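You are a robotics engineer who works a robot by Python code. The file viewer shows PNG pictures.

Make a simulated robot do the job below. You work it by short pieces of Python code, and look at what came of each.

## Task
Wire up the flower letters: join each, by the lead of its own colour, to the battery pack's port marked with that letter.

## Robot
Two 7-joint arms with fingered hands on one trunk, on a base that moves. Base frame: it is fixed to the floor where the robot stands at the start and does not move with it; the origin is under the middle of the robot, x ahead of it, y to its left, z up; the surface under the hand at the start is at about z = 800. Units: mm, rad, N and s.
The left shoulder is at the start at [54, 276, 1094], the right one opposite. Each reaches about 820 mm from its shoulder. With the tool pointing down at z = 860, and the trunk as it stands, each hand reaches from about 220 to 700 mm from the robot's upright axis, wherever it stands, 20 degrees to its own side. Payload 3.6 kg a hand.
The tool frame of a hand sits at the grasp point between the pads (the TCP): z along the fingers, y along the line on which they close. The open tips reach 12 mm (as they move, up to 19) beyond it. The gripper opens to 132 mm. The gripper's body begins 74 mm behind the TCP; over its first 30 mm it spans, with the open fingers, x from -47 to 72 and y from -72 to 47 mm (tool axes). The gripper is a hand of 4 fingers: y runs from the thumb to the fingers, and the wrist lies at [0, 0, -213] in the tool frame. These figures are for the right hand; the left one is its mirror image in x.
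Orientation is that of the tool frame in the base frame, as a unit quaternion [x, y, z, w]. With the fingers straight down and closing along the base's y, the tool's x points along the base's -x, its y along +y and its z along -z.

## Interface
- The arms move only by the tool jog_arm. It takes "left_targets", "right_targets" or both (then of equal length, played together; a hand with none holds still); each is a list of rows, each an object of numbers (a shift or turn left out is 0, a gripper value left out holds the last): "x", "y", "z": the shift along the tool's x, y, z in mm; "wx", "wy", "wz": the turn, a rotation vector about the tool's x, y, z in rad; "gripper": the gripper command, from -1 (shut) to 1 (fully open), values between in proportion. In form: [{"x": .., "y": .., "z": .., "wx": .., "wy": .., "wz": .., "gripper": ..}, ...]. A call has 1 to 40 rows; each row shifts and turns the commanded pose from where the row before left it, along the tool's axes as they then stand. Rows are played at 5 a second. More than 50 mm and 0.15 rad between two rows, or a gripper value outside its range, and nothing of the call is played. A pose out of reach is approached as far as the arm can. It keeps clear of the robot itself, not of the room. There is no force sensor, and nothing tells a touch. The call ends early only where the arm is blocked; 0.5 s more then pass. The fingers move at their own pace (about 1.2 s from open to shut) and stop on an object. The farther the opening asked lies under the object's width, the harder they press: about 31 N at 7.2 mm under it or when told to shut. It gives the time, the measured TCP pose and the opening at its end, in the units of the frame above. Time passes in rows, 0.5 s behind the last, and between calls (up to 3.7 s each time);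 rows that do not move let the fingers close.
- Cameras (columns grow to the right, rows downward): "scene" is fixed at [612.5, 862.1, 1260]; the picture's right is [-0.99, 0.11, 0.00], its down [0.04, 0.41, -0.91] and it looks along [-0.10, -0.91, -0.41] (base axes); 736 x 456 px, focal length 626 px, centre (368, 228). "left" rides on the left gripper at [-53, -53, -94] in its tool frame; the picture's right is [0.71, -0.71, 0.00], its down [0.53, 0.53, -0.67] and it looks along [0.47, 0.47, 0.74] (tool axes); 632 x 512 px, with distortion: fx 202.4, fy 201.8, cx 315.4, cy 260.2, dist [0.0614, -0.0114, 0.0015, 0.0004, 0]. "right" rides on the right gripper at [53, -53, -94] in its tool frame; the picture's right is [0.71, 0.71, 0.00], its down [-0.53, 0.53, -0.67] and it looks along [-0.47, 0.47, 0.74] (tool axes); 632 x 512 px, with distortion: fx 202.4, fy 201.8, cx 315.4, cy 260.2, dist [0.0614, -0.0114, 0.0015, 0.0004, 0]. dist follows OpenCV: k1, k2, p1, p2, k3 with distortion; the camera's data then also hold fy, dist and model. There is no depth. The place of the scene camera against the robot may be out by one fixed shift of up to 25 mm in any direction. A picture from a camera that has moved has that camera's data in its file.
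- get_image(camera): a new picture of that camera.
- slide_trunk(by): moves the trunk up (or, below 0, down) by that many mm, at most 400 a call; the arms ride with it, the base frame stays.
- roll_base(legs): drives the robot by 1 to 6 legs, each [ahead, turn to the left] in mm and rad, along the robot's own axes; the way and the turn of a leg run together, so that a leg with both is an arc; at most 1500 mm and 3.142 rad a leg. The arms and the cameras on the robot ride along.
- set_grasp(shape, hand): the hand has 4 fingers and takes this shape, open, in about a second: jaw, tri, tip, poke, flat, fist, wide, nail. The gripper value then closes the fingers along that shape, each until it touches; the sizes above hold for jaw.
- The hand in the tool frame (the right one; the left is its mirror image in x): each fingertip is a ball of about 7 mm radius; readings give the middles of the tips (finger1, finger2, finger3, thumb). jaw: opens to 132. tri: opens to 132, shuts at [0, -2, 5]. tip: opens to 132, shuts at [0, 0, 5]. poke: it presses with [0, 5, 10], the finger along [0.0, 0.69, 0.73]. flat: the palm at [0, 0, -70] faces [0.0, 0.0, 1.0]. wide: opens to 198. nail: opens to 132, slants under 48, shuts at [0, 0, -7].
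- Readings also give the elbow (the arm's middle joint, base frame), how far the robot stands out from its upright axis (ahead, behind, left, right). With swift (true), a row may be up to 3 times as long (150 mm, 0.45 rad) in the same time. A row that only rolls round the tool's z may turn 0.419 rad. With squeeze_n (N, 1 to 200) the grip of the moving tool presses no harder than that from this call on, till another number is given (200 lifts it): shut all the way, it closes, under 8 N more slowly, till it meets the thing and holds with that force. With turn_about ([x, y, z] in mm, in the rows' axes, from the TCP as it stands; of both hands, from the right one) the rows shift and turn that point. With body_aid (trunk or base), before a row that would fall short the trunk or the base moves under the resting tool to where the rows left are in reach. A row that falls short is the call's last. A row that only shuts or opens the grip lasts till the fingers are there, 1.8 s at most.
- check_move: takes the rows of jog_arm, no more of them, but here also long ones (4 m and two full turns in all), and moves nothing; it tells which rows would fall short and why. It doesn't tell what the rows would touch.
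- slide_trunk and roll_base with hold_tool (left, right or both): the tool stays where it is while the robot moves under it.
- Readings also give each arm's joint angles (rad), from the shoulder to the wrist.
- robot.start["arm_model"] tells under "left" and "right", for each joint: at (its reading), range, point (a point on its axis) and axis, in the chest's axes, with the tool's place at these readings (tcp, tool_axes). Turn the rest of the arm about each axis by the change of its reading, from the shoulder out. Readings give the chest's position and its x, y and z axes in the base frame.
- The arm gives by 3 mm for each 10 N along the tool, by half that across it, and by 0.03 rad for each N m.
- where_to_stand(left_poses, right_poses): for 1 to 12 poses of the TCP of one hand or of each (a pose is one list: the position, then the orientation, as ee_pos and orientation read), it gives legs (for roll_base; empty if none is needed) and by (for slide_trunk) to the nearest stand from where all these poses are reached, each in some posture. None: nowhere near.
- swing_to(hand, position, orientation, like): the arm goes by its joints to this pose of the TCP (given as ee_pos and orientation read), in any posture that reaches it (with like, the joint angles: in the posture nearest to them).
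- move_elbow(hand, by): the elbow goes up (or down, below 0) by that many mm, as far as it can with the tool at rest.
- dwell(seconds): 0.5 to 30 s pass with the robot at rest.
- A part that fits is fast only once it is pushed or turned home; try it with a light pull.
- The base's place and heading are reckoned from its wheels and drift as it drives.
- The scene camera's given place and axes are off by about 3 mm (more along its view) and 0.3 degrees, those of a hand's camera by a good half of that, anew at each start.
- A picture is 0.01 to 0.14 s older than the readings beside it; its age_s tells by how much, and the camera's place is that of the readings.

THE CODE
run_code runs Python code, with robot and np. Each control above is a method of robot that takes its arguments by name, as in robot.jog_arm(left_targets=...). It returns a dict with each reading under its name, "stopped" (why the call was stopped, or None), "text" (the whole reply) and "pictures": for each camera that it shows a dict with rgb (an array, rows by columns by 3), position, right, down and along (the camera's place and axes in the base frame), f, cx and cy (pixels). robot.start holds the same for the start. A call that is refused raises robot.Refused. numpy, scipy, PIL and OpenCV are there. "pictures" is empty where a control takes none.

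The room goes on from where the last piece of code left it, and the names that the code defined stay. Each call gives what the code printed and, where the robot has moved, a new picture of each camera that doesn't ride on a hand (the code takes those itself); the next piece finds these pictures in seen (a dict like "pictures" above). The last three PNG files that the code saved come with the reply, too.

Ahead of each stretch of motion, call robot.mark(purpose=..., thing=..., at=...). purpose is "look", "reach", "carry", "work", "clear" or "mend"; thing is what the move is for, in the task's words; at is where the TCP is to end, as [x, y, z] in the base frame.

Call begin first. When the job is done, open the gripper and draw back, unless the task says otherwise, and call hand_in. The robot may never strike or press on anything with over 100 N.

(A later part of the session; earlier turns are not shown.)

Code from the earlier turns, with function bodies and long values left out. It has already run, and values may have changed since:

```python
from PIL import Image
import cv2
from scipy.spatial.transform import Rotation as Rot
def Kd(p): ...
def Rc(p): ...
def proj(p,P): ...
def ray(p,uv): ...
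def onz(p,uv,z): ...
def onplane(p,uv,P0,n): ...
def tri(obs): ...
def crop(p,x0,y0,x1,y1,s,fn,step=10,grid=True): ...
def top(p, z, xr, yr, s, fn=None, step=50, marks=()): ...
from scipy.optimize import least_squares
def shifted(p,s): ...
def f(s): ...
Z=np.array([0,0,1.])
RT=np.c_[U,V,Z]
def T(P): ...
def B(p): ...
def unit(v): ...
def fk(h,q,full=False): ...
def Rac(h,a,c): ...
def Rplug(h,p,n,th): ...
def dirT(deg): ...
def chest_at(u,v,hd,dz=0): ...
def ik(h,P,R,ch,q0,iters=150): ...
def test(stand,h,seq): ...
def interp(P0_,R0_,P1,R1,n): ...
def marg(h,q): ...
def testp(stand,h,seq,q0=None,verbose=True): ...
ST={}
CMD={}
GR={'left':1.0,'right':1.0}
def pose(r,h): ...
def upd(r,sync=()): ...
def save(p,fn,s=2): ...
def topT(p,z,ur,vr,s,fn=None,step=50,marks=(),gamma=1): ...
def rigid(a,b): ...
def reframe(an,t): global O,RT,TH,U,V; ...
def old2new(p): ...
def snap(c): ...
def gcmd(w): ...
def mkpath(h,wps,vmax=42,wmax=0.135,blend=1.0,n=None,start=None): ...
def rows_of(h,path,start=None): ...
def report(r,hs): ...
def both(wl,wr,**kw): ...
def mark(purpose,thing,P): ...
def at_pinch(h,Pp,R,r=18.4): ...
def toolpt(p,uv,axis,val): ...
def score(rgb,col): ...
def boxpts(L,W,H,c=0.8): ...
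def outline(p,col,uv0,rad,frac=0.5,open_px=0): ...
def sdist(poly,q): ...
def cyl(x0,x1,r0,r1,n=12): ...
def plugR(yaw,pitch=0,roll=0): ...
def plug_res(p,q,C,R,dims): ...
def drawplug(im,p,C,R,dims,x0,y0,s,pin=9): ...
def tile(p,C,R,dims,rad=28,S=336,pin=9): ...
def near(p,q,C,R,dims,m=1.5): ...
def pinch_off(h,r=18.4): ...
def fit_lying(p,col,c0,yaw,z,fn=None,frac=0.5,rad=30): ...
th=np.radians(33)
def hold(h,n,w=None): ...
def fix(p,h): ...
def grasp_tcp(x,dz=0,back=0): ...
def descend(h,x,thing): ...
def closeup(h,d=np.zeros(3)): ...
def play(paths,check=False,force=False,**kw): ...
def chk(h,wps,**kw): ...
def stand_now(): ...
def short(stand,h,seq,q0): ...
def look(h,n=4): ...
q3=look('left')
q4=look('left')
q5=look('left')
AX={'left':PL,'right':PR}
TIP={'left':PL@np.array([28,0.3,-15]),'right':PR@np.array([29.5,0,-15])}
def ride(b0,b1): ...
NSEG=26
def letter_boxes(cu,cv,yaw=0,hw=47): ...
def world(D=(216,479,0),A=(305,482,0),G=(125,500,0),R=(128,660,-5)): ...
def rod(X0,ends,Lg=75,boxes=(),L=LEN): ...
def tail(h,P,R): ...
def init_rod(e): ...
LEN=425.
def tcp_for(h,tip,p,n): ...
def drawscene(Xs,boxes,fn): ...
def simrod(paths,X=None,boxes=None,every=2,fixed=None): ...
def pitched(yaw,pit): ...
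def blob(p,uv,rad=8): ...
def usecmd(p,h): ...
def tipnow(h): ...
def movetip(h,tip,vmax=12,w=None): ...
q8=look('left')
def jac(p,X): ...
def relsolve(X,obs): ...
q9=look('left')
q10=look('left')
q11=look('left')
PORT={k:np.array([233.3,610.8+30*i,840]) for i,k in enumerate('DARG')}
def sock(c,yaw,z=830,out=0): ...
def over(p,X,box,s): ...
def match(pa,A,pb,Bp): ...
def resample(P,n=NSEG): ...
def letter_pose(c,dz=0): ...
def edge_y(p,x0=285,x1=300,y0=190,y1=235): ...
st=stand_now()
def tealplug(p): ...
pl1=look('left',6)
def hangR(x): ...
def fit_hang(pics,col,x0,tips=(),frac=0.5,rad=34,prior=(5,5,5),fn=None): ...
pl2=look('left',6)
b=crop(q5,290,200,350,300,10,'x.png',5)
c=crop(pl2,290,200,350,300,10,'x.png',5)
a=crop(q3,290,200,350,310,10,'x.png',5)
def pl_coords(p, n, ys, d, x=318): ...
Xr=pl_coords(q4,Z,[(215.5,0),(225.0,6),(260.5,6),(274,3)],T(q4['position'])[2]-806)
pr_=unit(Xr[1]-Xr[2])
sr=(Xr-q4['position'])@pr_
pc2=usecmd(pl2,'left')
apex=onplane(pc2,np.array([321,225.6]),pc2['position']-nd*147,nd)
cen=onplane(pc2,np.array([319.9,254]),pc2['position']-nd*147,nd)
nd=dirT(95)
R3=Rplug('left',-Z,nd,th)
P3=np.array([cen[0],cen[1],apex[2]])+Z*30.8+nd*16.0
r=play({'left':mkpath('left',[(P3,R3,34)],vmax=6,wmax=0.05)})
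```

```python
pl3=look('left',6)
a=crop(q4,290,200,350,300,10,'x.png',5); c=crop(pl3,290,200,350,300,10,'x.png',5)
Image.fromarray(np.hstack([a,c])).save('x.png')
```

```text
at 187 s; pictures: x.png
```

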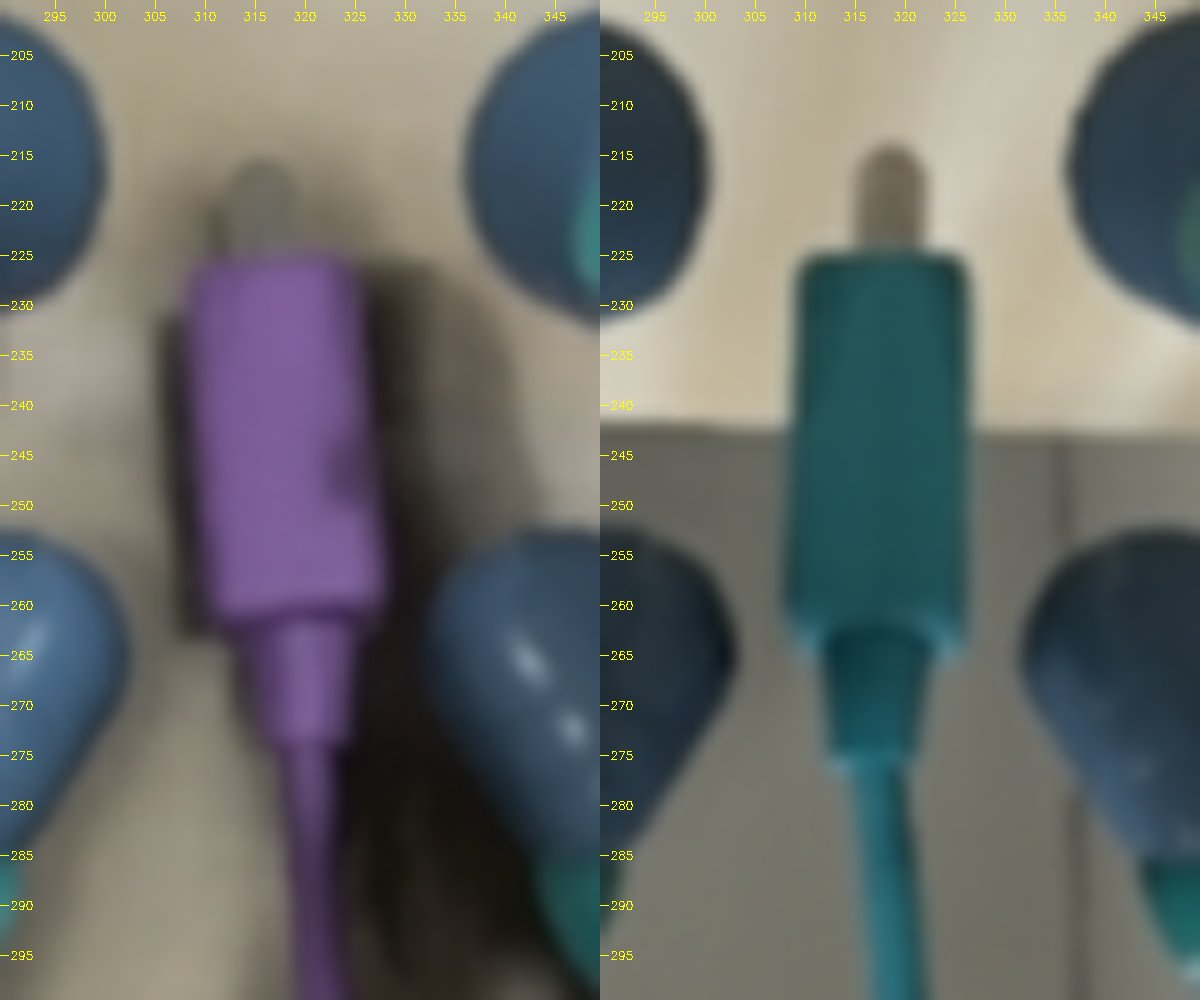

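```python
P,R=CMD['left']; P=P-Z*1.2+nd*0.6
mark('reach','teal lead, free plug',P)
r=play({'left':[(P,R,30),(P,R,26),(P,R,24),(P,R,0),(P,R,0)]})
report(r,['left'])
```

```text
left tcp [ 94.8 252.3 892.9] err [-1.   1.1 -1.6] rot [-1. -1. -3.] gap 5.8 q [ 1.48  0.84 -1.29  2.19 -1.78  0.96  2.7 ] el [ 112.  657. 1089.]
left tcp [ 94.8 252.3 892.9] err [-1.   1.1 -1.6] rot [-1. -1. -3.] gap 5.8 q [ 1.48  0.84 -1.29  2.19 -1.78  0.96  2.7 ] el [ 112.  657. 1089.]
at 190 s; pictures: scene
```

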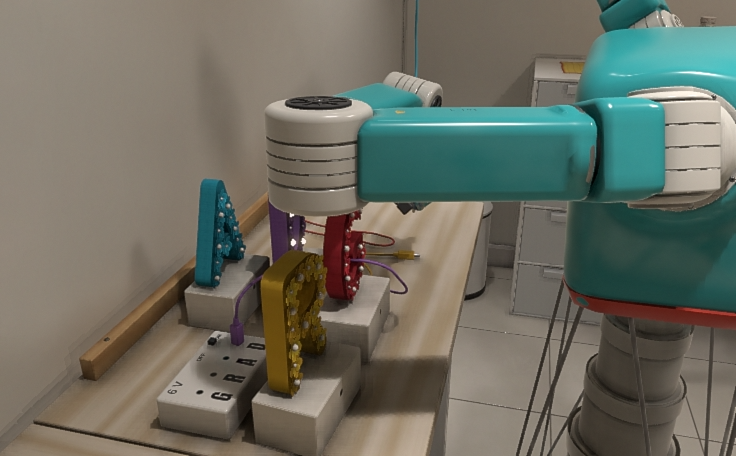

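```python
pl4=look('left',6)
a=crop(q5,290,200,350,300,10,'x.png',5); c=crop(pl4,290,200,350,300,10,'x.png',5)
Image.fromarray(np.hstack([a,c])).save('x.png'); save(pl4,'a.png')
print(ST['r']['left_fingertips'])
```

```text
[[-5.6, 0.4, 5.1], [-0.8, 13.4, 3.4], [14.3, 0.8, 3.7], [-0.1, -0.5, 2.9]]
at 190 s; pictures: x.png, a.png
```

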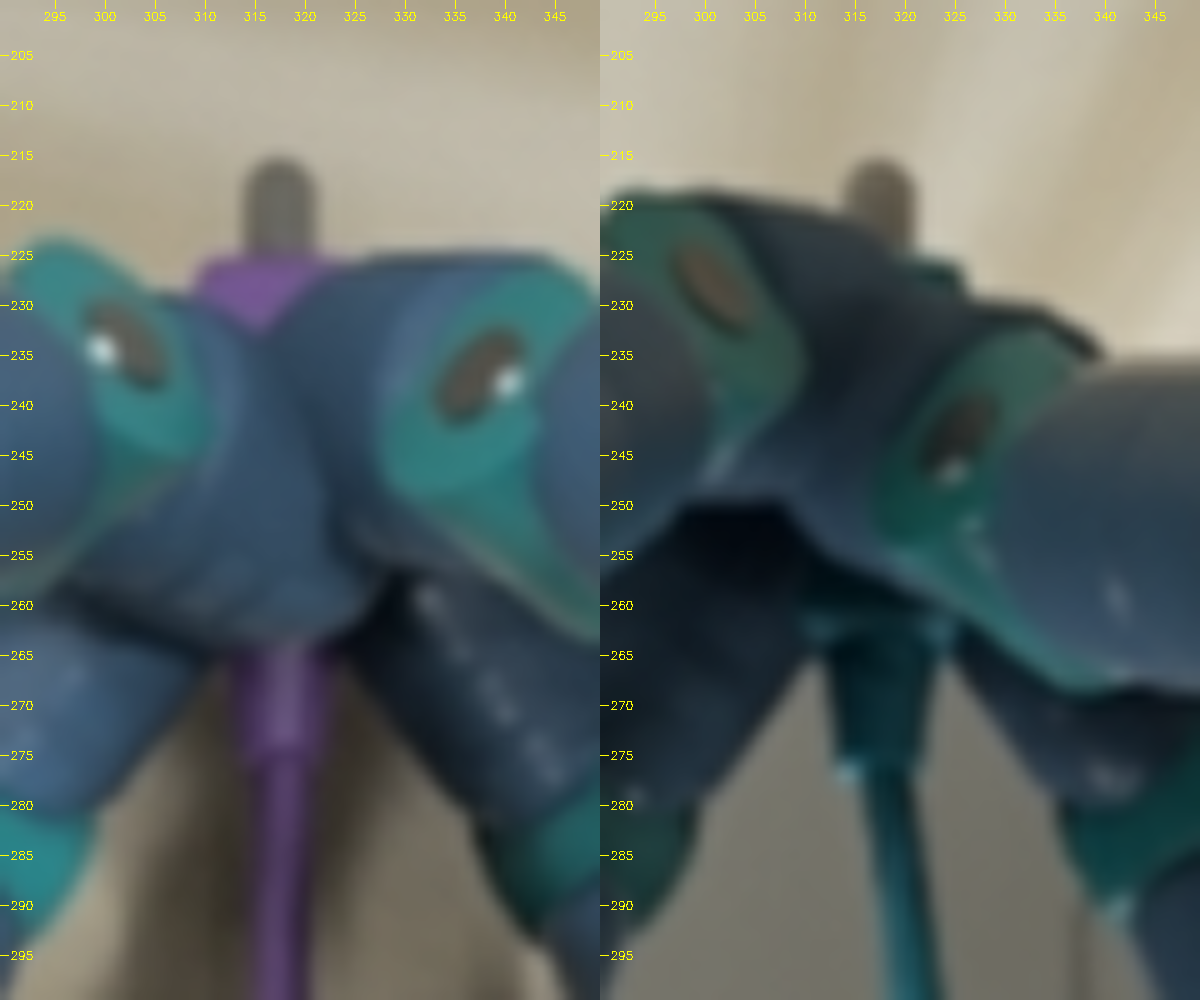

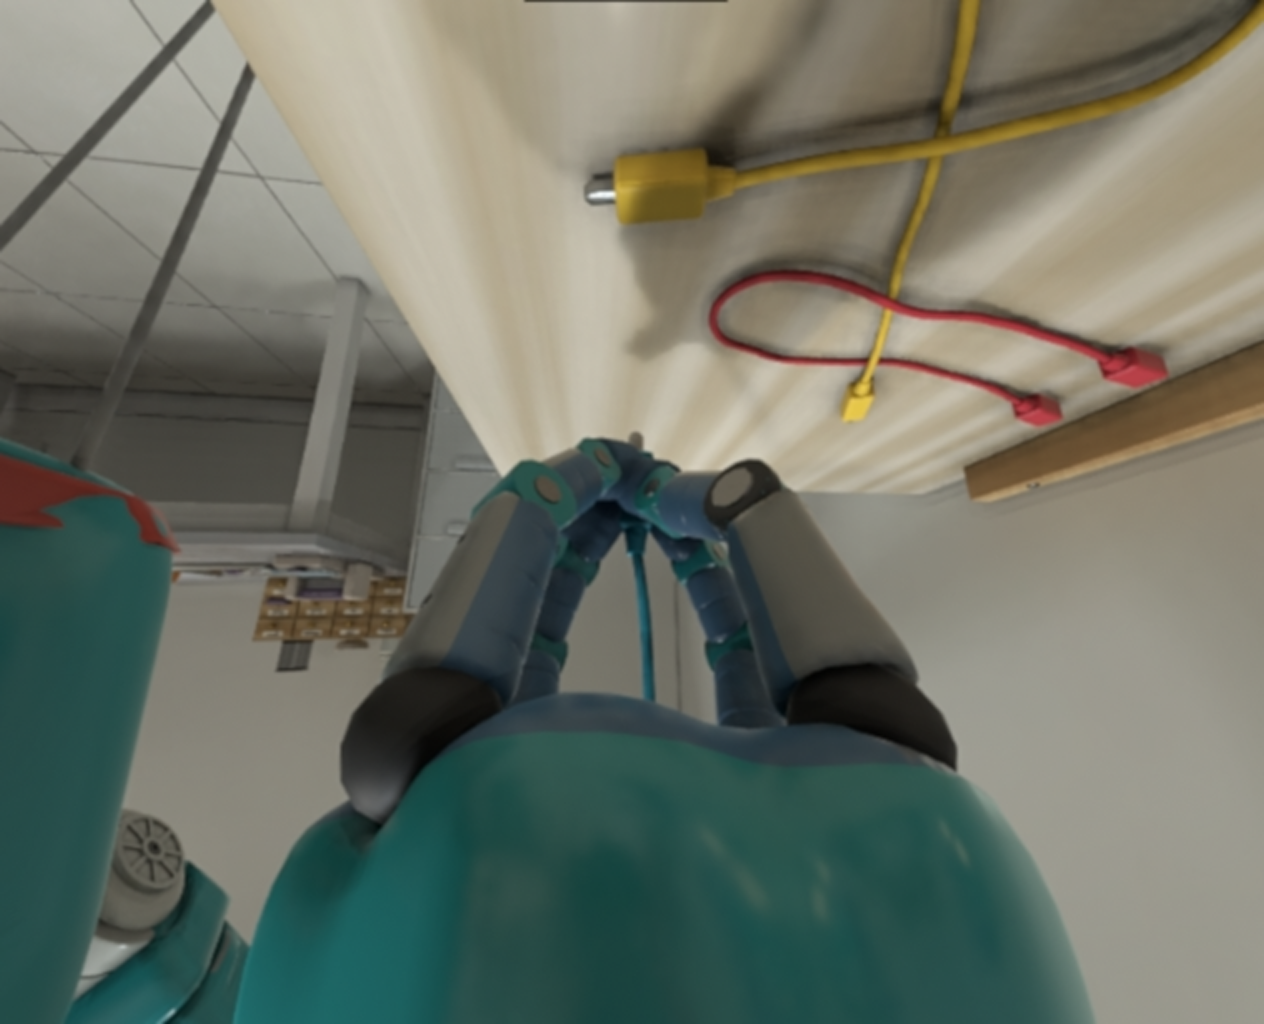

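```python
print(LEN,NSEG,PORT)
def Lp(tip,ny): return tcp_for('left',np.array(tip,float),-Z,dirT(ny))
def Rt(tl,yaw,pit):
    p,n=pitched(yaw,pit); return tcp_for('right',np.array(tl,float)+44*(p@RT),p,n)
def sync(wl,wr,vmax=40,wmax=0.12,blend=1.3):
    """both hands through waypoints that are reached together"""
    H={'left':wl,'right':wr}; prev={h:CMD[h] for h in H}; Ls=[]
    for i in range(len(wl)):
        L=0
        for h in H:
            w=H[h][i]; vm=w[3] if len(w)>3 else vmax
            L=max(L,np.linalg.norm(w[0]-prev[h][0])/vm,Rot.from_matrix(w[1]@prev[h][1].T).magnitude()/wmax); prev[h]=w[:2]
        Ls.append(max(L,0.3))
    out={}; n=int(np.ceil(sum(Ls)+2*blend))
    for h in H:
        pv=CMD[h]; wp=(GR[h]+1)*66; X=[np.r_[pv[0],Rot.from_matrix(pv[1]).as_quat(),wp]]; tt=[0]
        for w,L in zip(H[h],Ls):
            wn=w[2] if len(w)>2 and w[2] is not None else wp; m=int(np.ceil(L*10))
            for i,(Pi,Ri) in enumerate(interp(pv[0],pv[1],w[0],w[1],m)):
                q=Rot.from_matrix(Ri).as_quat(); q=q if q@X[-1][3:7]>0 else -q
                X.append(np.r_[Pi,q,wp+(wn-wp)*(i+1)/m]); tt.append(tt[-1]+L/m)
            pv=w[:2]; wp=wn
        X=np.array(X); ts=np.linspace(-blend,tt[-1]+blend,n*20+1); Xs=np.c_[[np.interp(ts,tt,X[:,k]) for k in range(8)]].T
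        k=max(1,int(blend/(ts[1]-ts[0]))); ker=np.hanning(2*k+1); ker/=ker.sum()
        Xp=np.r_[np.repeat(Xs[:1],k,0),Xs,np.repeat(Xs[-1:],k,0)]; Xs=np.c_[[np.convolve(Xp[:,j],ker,'valid') for j in range(8)]].T
        o=[(x[:3],Rot.from_quat(x[3:7]).as_matrix(),x[7]) for x in Xs[20::20]]; o[-1]=(pv[0],pv[1],wp); out[h]=o
    return out
wl=[Lp((140,300,1020),88),Lp((245,510,1040),82),Lp((236,636,1020),80),Lp((233.3,640.8,875),78)]
wr=[Rt((200,130,1270),12,-30),Rt((315,195,1120),0,-10),Rt((335,305,1040),-12,0),Rt((335,310,965),-15,0)]
paths=sync(wl,wr,vmax=36); print(len(paths['left']))
WB=world(D=(220,440,8))
def simrod2(paths,X=None,boxes=None,every=2,fixed=None,Lg=110,L=408):
    Xs=[]; n=max(len(p) for p in paths.values()); ds=[]
    for i in range(n):
        e=[fixed[h] if fixed and h in fixed else tail(h,*(paths[h][min(i,len(paths[h])-1)][:2] if h in paths else CMD[h])) for h in ('left','right')]
        X=rod(np.linspace(e[0][0],e[1][0],NSEG+1) if X is None else X,e,Lg,boxes,L); ds.append(np.linalg.norm(e[0][0]-e[1][0]))
        if i%every==0 or i==n-1: Xs.append(X)
    print('dist',np.round(ds)); return Xs
Xs=simrod2(paths,boxes=WB); drawscene(Xs,WB,'a.png')
print(play(paths,check=True))
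r=ST['r']; qR=np.array(r['right_joint angles']); qL=np.array(r['left_joint angles'])
testp(st,'left',[(str(i),T(w[0]),w[1]) for i,w in enumerate(wl)],qL); testp(st,'right',[(str(i),T(w[0]),w[1]) for i,w in enumerate(wr)],qR)
print((q8['tcp'][1]@AX['left'][:,2])@RT)
```

```text
425.0 26 {'D': array([233.3, 610.8, 840. ]), 'A': array([233.3, 640.8, 840. ]), 'R': array([233.3, 670.8, 840. ]), 'G': array([233.3, 700.8, 840. ])}
22
dist [400. 376. 341. 312. 289. 276. 272. 272. 276. 284. 296. 311. 324. 331.
 336. 342. 346. 346. 347. 348. 350. 350.]
22 rows: every row is in reach
left fingertips at the last pose, as now bent (base frame): [[694.0, 283.0, 897.0], [683.0, 278.0, 907.0], [699.0, 266.0, 906.0], [697.0, 280.0, 902.0]]
right fingertips at the last pose, as now bent (base frame): [[680.0, -85.0, 974.0], [668.0, -91.0, 971.0], [680.0, -75.0, 968.0], [684.0, -87.0, 980.0]]
{'stopped': None, 'text': 'every row is in reach\nleft fingertips at the last pose, as now bent (base frame): [[694.0, 283.0, 897.0], [683.0, 278.0, 907.0], [699.0, 266.0, 906.0], [697.0, 280.0, 902.0]]\nright fingertips at the last pose, as now bent (base frame): [[680.0, -85.0, 974.0], [668.0, -91.0, 971.0], [680.0, -75.0, 968.0], [684.0, -87.0, 980.0]]', 'every row is in reach': '', 'left fingertips at the last pose, as now bent (base frame)': [[694.0, 283.0, 897.0], [683.0, 278.0, 907.0], [699.0, 266.0, 906.0], [697.0, 280.0, 902.0]], 'right fingertips at the last pose, as now bent (base frame)': [[680.0, -85.0, 974.0], [668.0, -91.0, 971.0], [680.0, -75.0, 968.0], [684.0, -87.0, 980.0]], 'pictures': {}}
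left 0        ep    0/   0 m 0.51@4 q [ 1.73  1.11 -1.17  2.   -1.09  1.11  2.14] el [  74.  708. 1187.] wr [ 145.  431. 1228.]
left 1        ep    0/   0 m 0.51@6 q [ 1.66  1.4  -1.26  1.5  -0.79  1.5   1.29] el [  17.  777. 1183.] wr [ 264.  640. 1248.]
left 2        ep    0/   0 m 0.37@6 q [ 1.66  1.56 -1.44  1.34 -0.72  1.64  0.91] el [ -24.  807. 1185.] wr [ 259.  765. 1228.]
left 3        ep    0/   0 m 0.66@6 q [ 1.38  1.53 -1.49  1.43 -0.74  1.35  0.71] el [ -19.  816. 1142.] wr [ 261.  769. 1083.]
right 0        ep    0/   0 m 0.31@4 q [ 2.32  1.21 -1.51  2.2   0.79 -1.08 -2.3 ] el [-102. -185. 1303.] wr [  -3.   87. 1301.]
right 1        ep    0/   0 m 0.73@2 q [ 2.18  0.69 -1.68  1.71  0.93 -1.14 -2.26] el [   5.  -60. 1276.] wr [ 131.  195. 1221.]
right 2        ep    0/   0 m 0.20@2 q [ 2.11  0.16 -1.65  1.11  1.13 -1.28 -2.3 ] el [  35.   89. 1213.] wr [ 175.  339. 1171.]
right 3        ep    0/   0 m 0.11@2 q [ 1.98  0.07 -1.66  1.07  0.99 -1.32 -2.19] el [  46.  103. 1162.] wr [ 177.  352. 1096.]
[ 0.3  1.  -0. ]
at 190 s; pictures: scene, a.png
```

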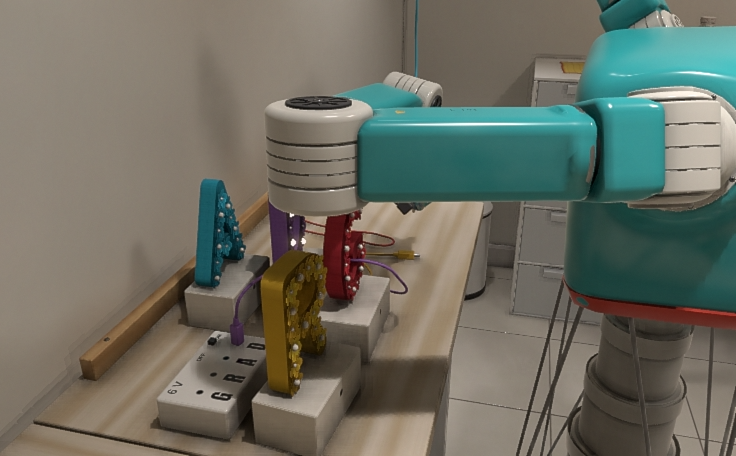

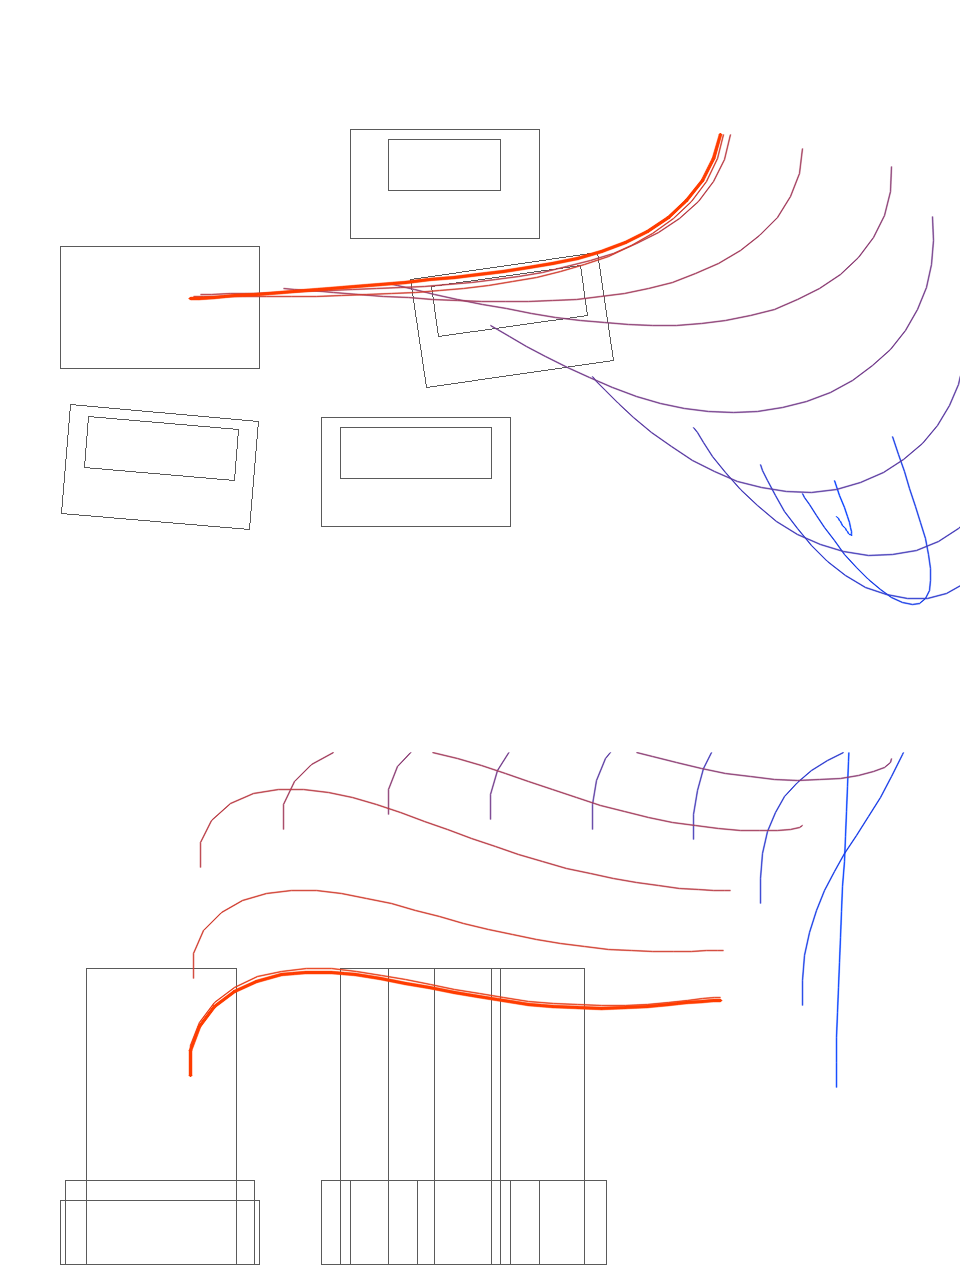

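```python
wl=[Lp((140,300,1020),88),Lp((262,510,1042),82),Lp((272,634,1022),80),Lp((266,640,925),78),Lp((233.3,640.8,872),76)+(None,22)]
wr=[Rt((200,130,1270),12,-30),Rt((315,185,1120),3,-10),Rt((338,288,1035),-5,0),Rt((338,292,950),-5,0),Rt((338,304,925),-5,0)]
paths=sync(wl,wr,vmax=36); print(len(paths['left']))
Xs=simrod2(paths,boxes=WB); drawscene(Xs,WB,'a.png')
X=Xs[-1]; m=(X[:,1]>385)&(X[:,1]<500); print(X[m].round())
mark('carry','teal lead, plug for port A',wl[-1][0])
r=play(paths); report(r,['left','right'])
```

```text
24
dist [401. 377. 342. 313. 290. 277. 272. 272. 276. 284. 296. 310. 326. 335.
 340. 347. 352. 355. 355. 355. 354. 353. 353. 353.]
[[246. 498. 949.]
 [248. 483. 945.]
 [250. 468. 942.]
 [252. 453. 939.]
 [254. 437. 936.]
 [257. 422. 933.]
 [259. 407. 931.]
 [263. 392. 929.]]
left tcp [237.4 655.7 903.3] err [0.2 0.5 1.7] rot [ 1.  1. -0.] gap 5.8 q [ 1.03  1.45 -0.96  1.38 -0.94  1.52  0.79] el [ -20.  821. 1095.]
right tcp [352.8 303.7 938.9] err [ 0.4  1.  -1.1] rot [-3.  0.  3.] gap 1.3 q [ 2.    0.13 -1.84  1.21  0.99 -1.08 -2.12] el [  45.   86. 1173.]
left tcp [237.4 655.7 903.3] err [0.2 0.5 1.7] rot [ 1.  1. -0.] gap 5.8 q [ 1.03  1.45 -0.96  1.38 -0.94  1.52  0.79] el [ -20.  821. 1095.]
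right tcp [352.8 303.7 938.9] err [ 0.4  1.  -1.1] rot [-3.  0.  3.] gap 1.3 q [ 2.    0.13 -1.84  1.21  0.99 -1.08 -2.12] el [  45.   86. 1173.]
at 195 s; pictures: scene, a.png
```

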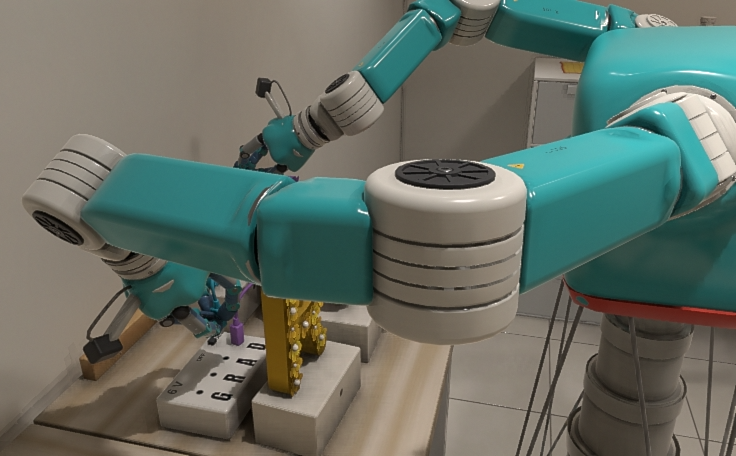

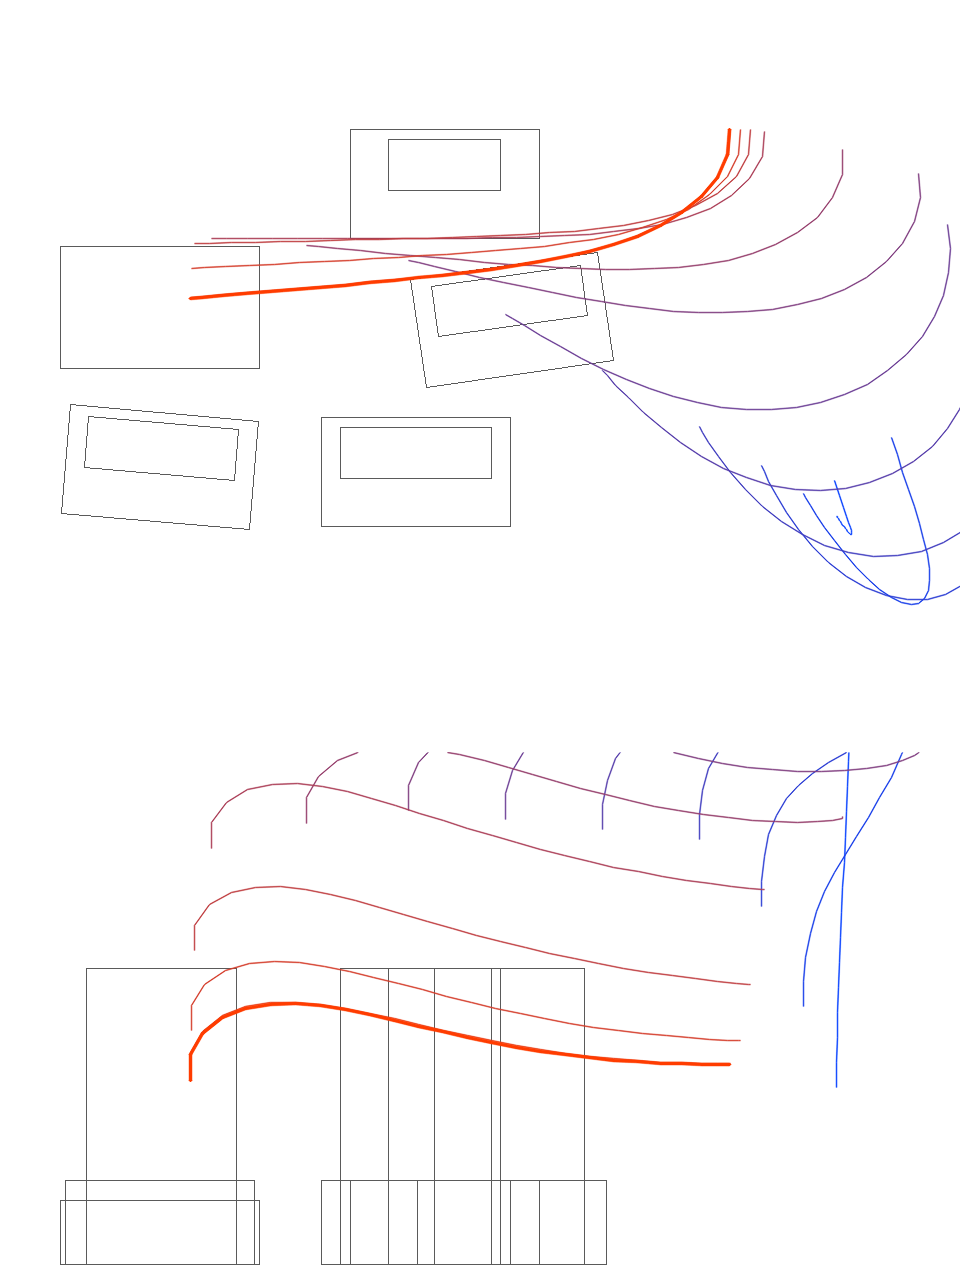

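```python
pl5=look('left',6); ps5=look('scene',6); pr5=look('right')
save(pl5,'a.png'); crop(ps5,150,170,370,400,5,'b.png',10); save(pr5,'c.png')
for k in PORT: print(k,proj(pl5,B(PORT[k])).round(1),proj(ps5,B(PORT[k])).round(1))
print(proj(ps5,B(tipnow('left'))))
```

```text
D [[325.9 196.4]] [[236.  343.3]]
A [[318.2 174.1]] [[224.  358.5]]
R [[306.8 140.9]] [[211.1 374.9]]
G [[288.2  86.5]] [[197.1 392.7]]
[[221.3 333.9]]
at 195 s; pictures: a.png, b.png, c.png
```

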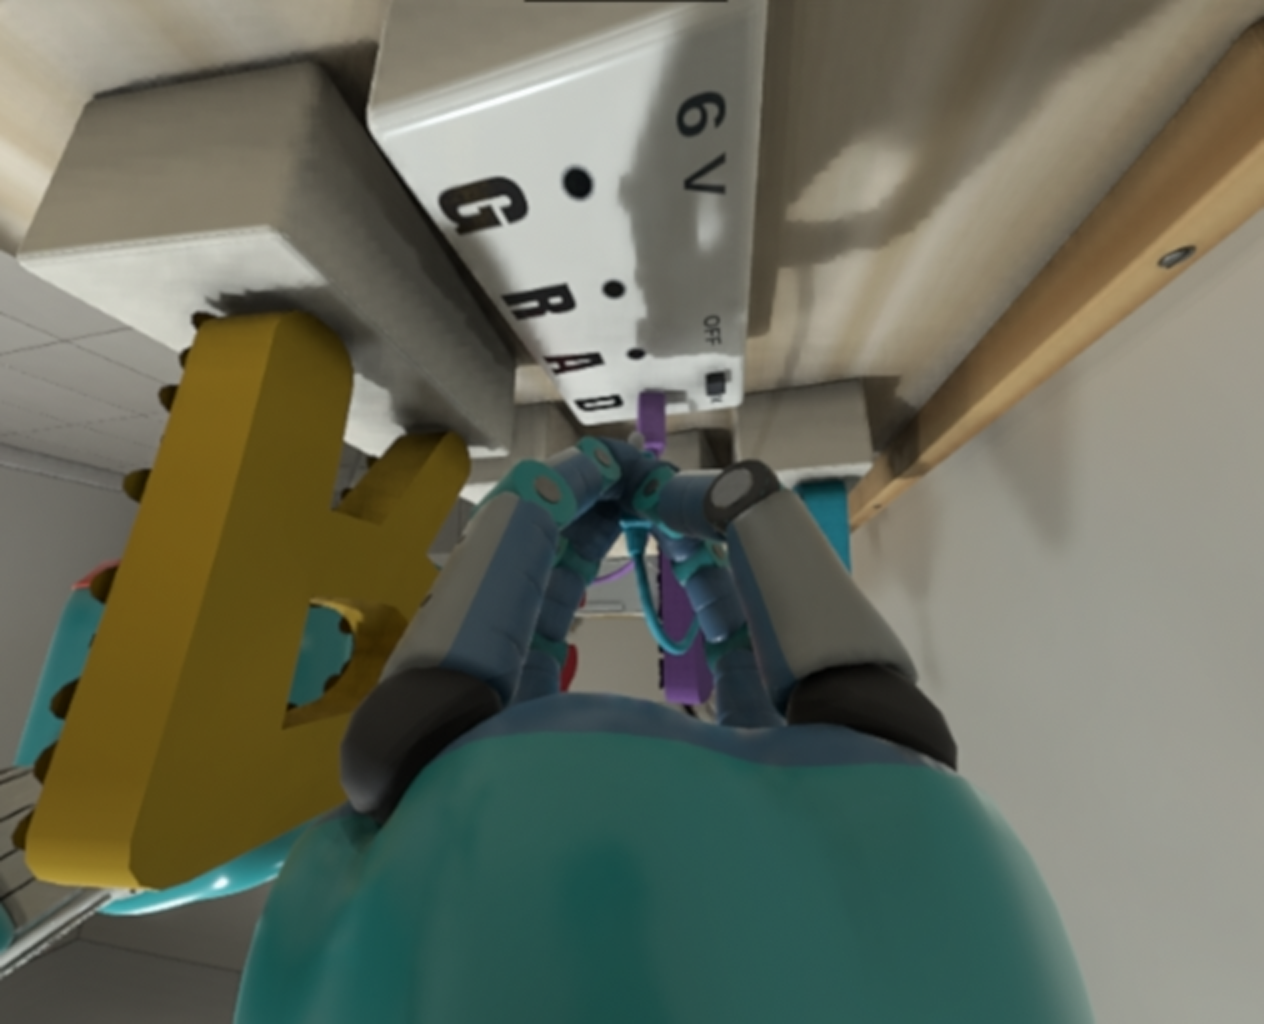

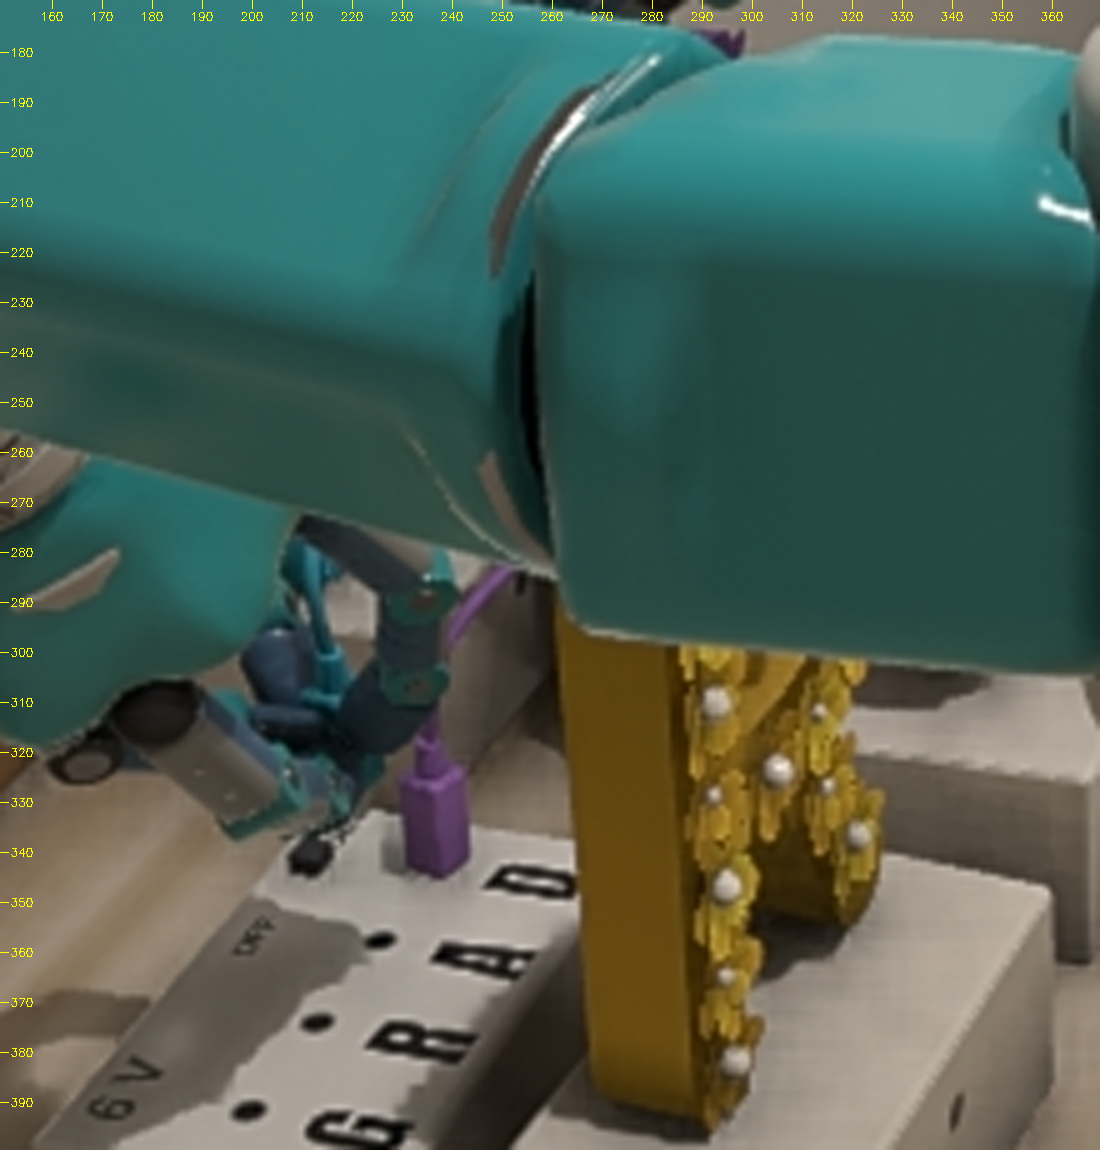

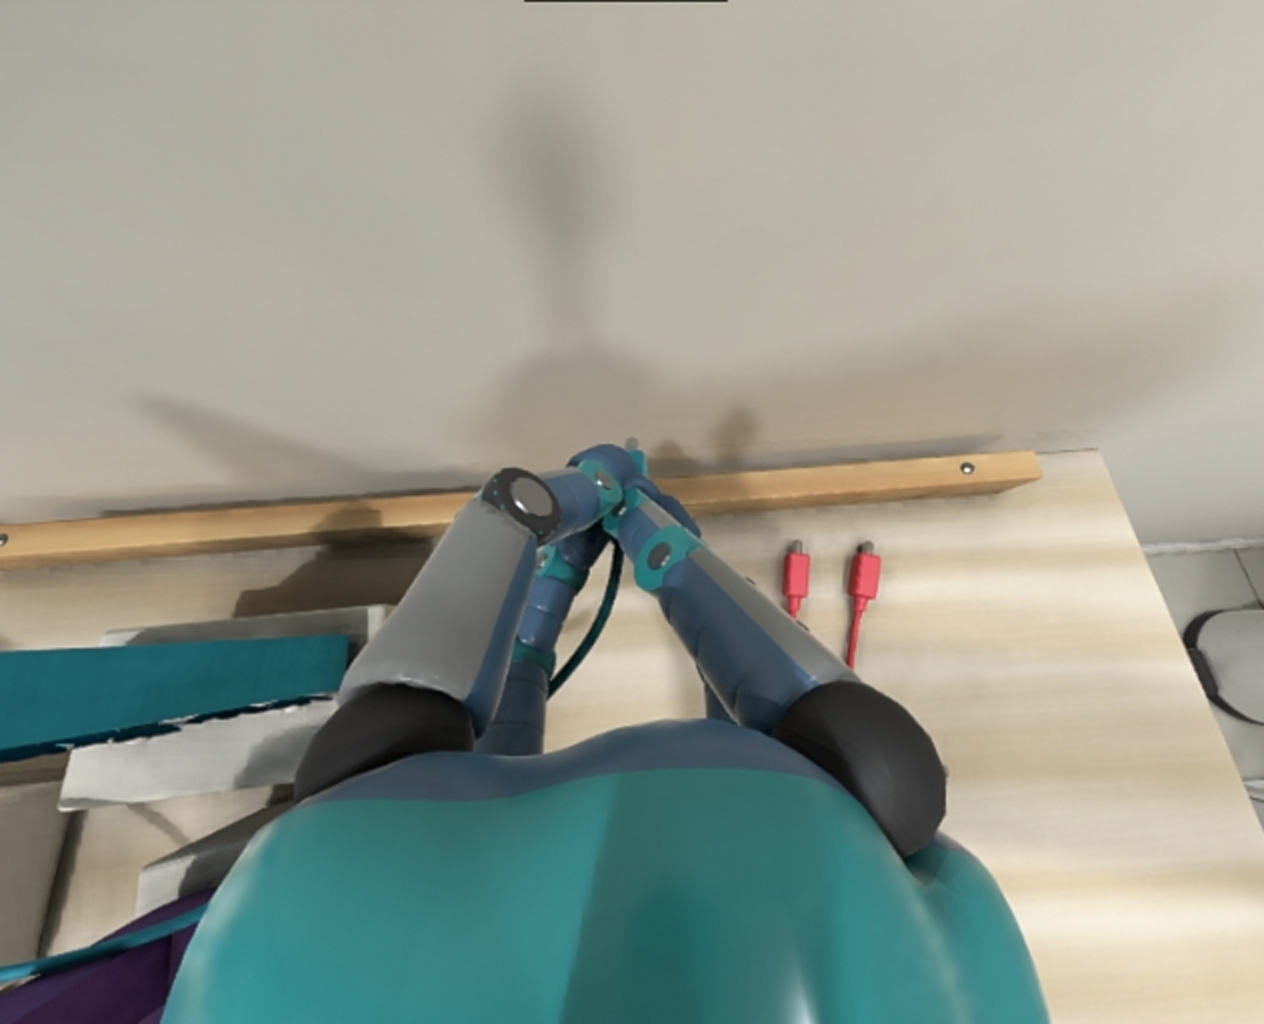

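```python
def portpose(p,keys,rad=None,verbose=True):
    """camera position (table frame) from the port blobs; orientation nearly as read"""
    obs=[]
    for k in keys:
        uv=proj(p,B(PORT[k]))[0]; 
        g=p['rgb'].astype(float).mean(2); x0,y0=int(uv[0]),int(uv[1]); w=cv2.GaussianBlur(g,(0,0),1.5)[y0-7:y0+8,x0-6:x0+7]; j,i=np.unravel_index(w.argmin(),w.shape)
        b,sz=blob(p,(x0-6+i,y0-7+j),{'G':13,'R':10,'A':7,'D':6}[k]); obs.append((k,b,sz))
    def mk(x):
        q=dict(p); M=Rot.from_rotvec(RT@x[3:]/1000).as_matrix(); q['position']=p['position']+RT@x[:3]
        for a in ('right','down','along'): q[a]=M@p[a]
        return q
    s=least_squares(lambda x:np.r_[np.concatenate([(proj(mk(x),B(PORT[k]))[0]-b)/0.15 for k,b,_ in obs]),x[3:]/4],np.zeros(6))
    if verbose: print([(k,b.round(1),sz) for k,b,sz in obs]); print('shift',s.x.round(1),'res',(s.fun[:-3]*0.15).round(2),'sd',np.sqrt(np.diag(np.linalg.inv(s.jac.T@s.jac))).round(2))
    return mk(s.x)
for nm in ('q9','q10','q11'):
    q=portpose(globals()[nm],'ARG'); d=B(PORT['D'])-q['position']; print(nm,'D in cam',(Rc(q)@d).round(1),'cam',T(q['position']).round(1),'cmd tip',T(q['cmd'][0]+q['cmd'][1]@TIP['left']).round(1))
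q=portpose(pl5,'ARG'); print('cam',T(q['position']).round(1),(Rc(q)@(B(PORT['A'])-q['position'])).round(1))
print('nominal tip in cam',(Rc(pl5)@(pl5['tcp'][0]+pl5['tcp'][1]@TIP['left']-pl5['position'])).round(1))
Image.fromarray(np.hstack([crop(p,295,190,345,290,9,'x.png',5) for p in (q9,q10,q11,pl5)])).save('x.png')
```

```text
[('A', array([305.2, 194.5]), array([10. ,  5.5])), ('R', array([280.3, 155.3]), array([ 7.9, 10.1])), ('G', array([245.8,  73.5]), array([11.4, 20.4]))]
shift [-0.7  3.7  4.4 26.9 -0.  31.5] res [-1.8  0.2  3.4 -0.9 -1.4  0.5] sd [0.3 0.1 0.5 3.4 4.  2. ]
q9 D in cam [ -0.  -29.7 145.7] cam [264.3 738.3 909.8] cmd tip [233.1 611.3 837. ]
[('A', array([305.2, 206. ]), array([10.6,  4.8])), ('R', array([278.3, 168.8]), array([6.6, 7.5])), ('G', array([233.8,  85.2]), array([1.4, 0.9]))]
shift [ 0.4 -0.2 -1.7 17.6 -0.  13.9] res [-1.6  0.4  2.6 -1.  -0.9  0.4] sd [0.3 0.1 0.4 3.2 4.  2. ]
q10 D in cam [  1.  -21.3 138.1] cam [263.9 734.2 898. ] cmd tip [233.1 611.3 827.3]
[('A', array([304.7, 206.6]), array([10.8,  4.6])), ('R', array([277., 170.]), array([5.6, 7. ])), ('G', array([233.4,  94.5]), array([4.6, 3.6]))]
shift [ 0.9  1.   1.2 21.9 -0.  -4.4] res [-1.8 -0.1  2.6 -0.3 -0.8  0.2] sd [0.3 0.1 0.4 3.2 4.  2.1]
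q11 D in cam [  1.  -22.3 141.7] cam [267.3 736.5 900.3] cmd tip [233.1 611.3 824.9]
[('A', array([317.8, 176.4]), array([7.9, 4.4])), ('R', array([306.5, 144.2]), array([10.9,  8.6])), ('G', array([288.4,  91.2]), array([14.4, 15.4]))]
shift [ 0.2  1.3 -0.9  0.5 -0.   3.4] res [ 0.   0.1  0.1 -0.1 -0.1  0. ] sd [0.5 0.2 0.8 3.8 4.  2.1]
cam [263.1 768.2 940.8] [  1.8 -62.9 152.7]
nominal tip in cam [  1.7 -31.9 142.9]
at 195 s; pictures: x.png
```

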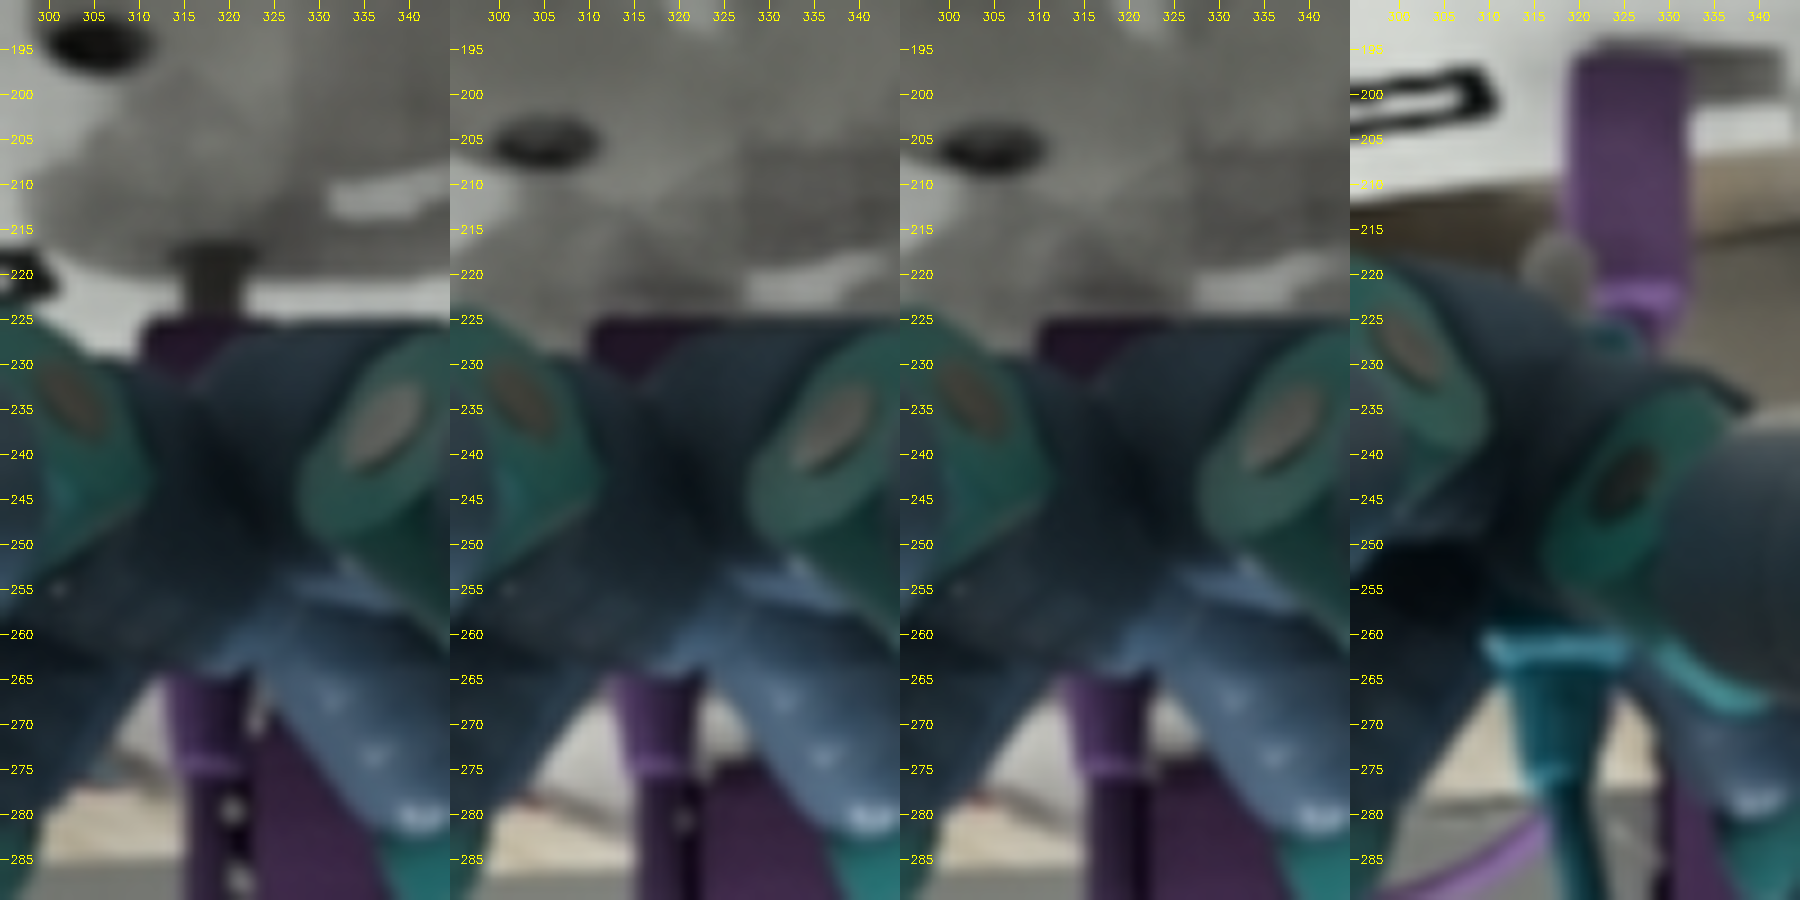

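```python
nd=dirT(76)
tip=tipnow('left')-1.0*(nd@RT); tip[2]=843.5
mark('carry','teal lead, plug for port A',B(tip)-CMD['left'][1]@TIP['left'])
r=play({'left':movetip('left',tip,vmax=10)}); report(r,['left'])
```

```text
left tcp [236.7 653.7 872.5] err [-0.3 -0.6 -0.6] rot [ 1.  1. -0.] gap 5.8 q [ 0.98  1.43 -0.97  1.38 -0.95  1.46  0.76] el [ -20.  819. 1084.]
left tcp [236.7 653.7 872.5] err [-0.3 -0.6 -0.6] rot [ 1.  1. -0.] gap 5.8 q [ 0.98  1.43 -0.97  1.38 -0.95  1.46  0.76] el [ -20.  819. 1084.]
at 196 s; pictures: scene
```

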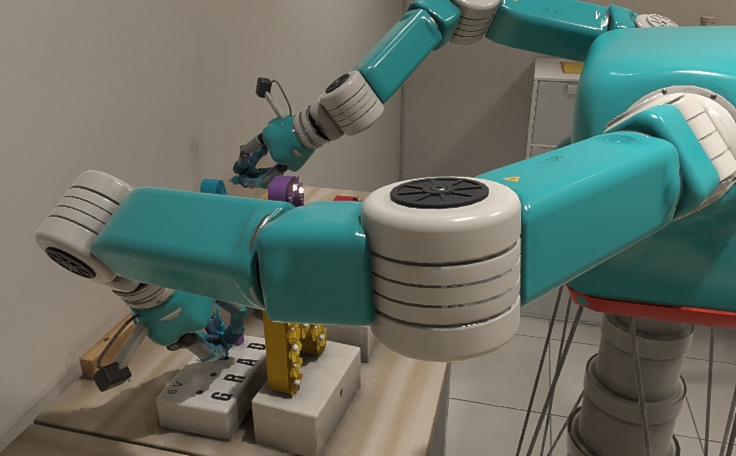

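```python
pl6=look('left',8); ps6=look('scene',8)
crop(pl6,295,195,340,235,22,'a.png',5); crop(ps6,205,335,245,382,22,'b.png',5)
q=portpose(pl6,'RG'); print('A in hand cam',proj(q,B(PORT['A'])),(Rc(q)@(B(PORT['A'])-q['position'])).round(1))
for k,uv in (('A',(225.5,357.5)),('R',(212.8,373.8)),('G',(199.3,391.7))): print(k,blob(ps5,uv,6)[0].round(2),blob(ps6,uv,6)[0].round(2))
```

```text
[('R', array([307.7, 185.8]), array([10.9,  6.8])), ('G', array([289.9, 142.3]), array([14.9, 11.4]))]
shift [-2.   3.1  0.7  5.5  0.  14.4] res [ 0.4 -0.2 -0.3  0.1] sd [0.4 0.4 0.7 3.9 4.  2.9]
A in hand cam [[319.1 211.4]] [  2.6 -34.7 144.1]
A [225.4 357.8] [224.9 357.8]
R [213.  374.1] [213.  374.1]
G [199.3 391.7] [199.3 391.6]
at 196 s; pictures: a.png, b.png
```

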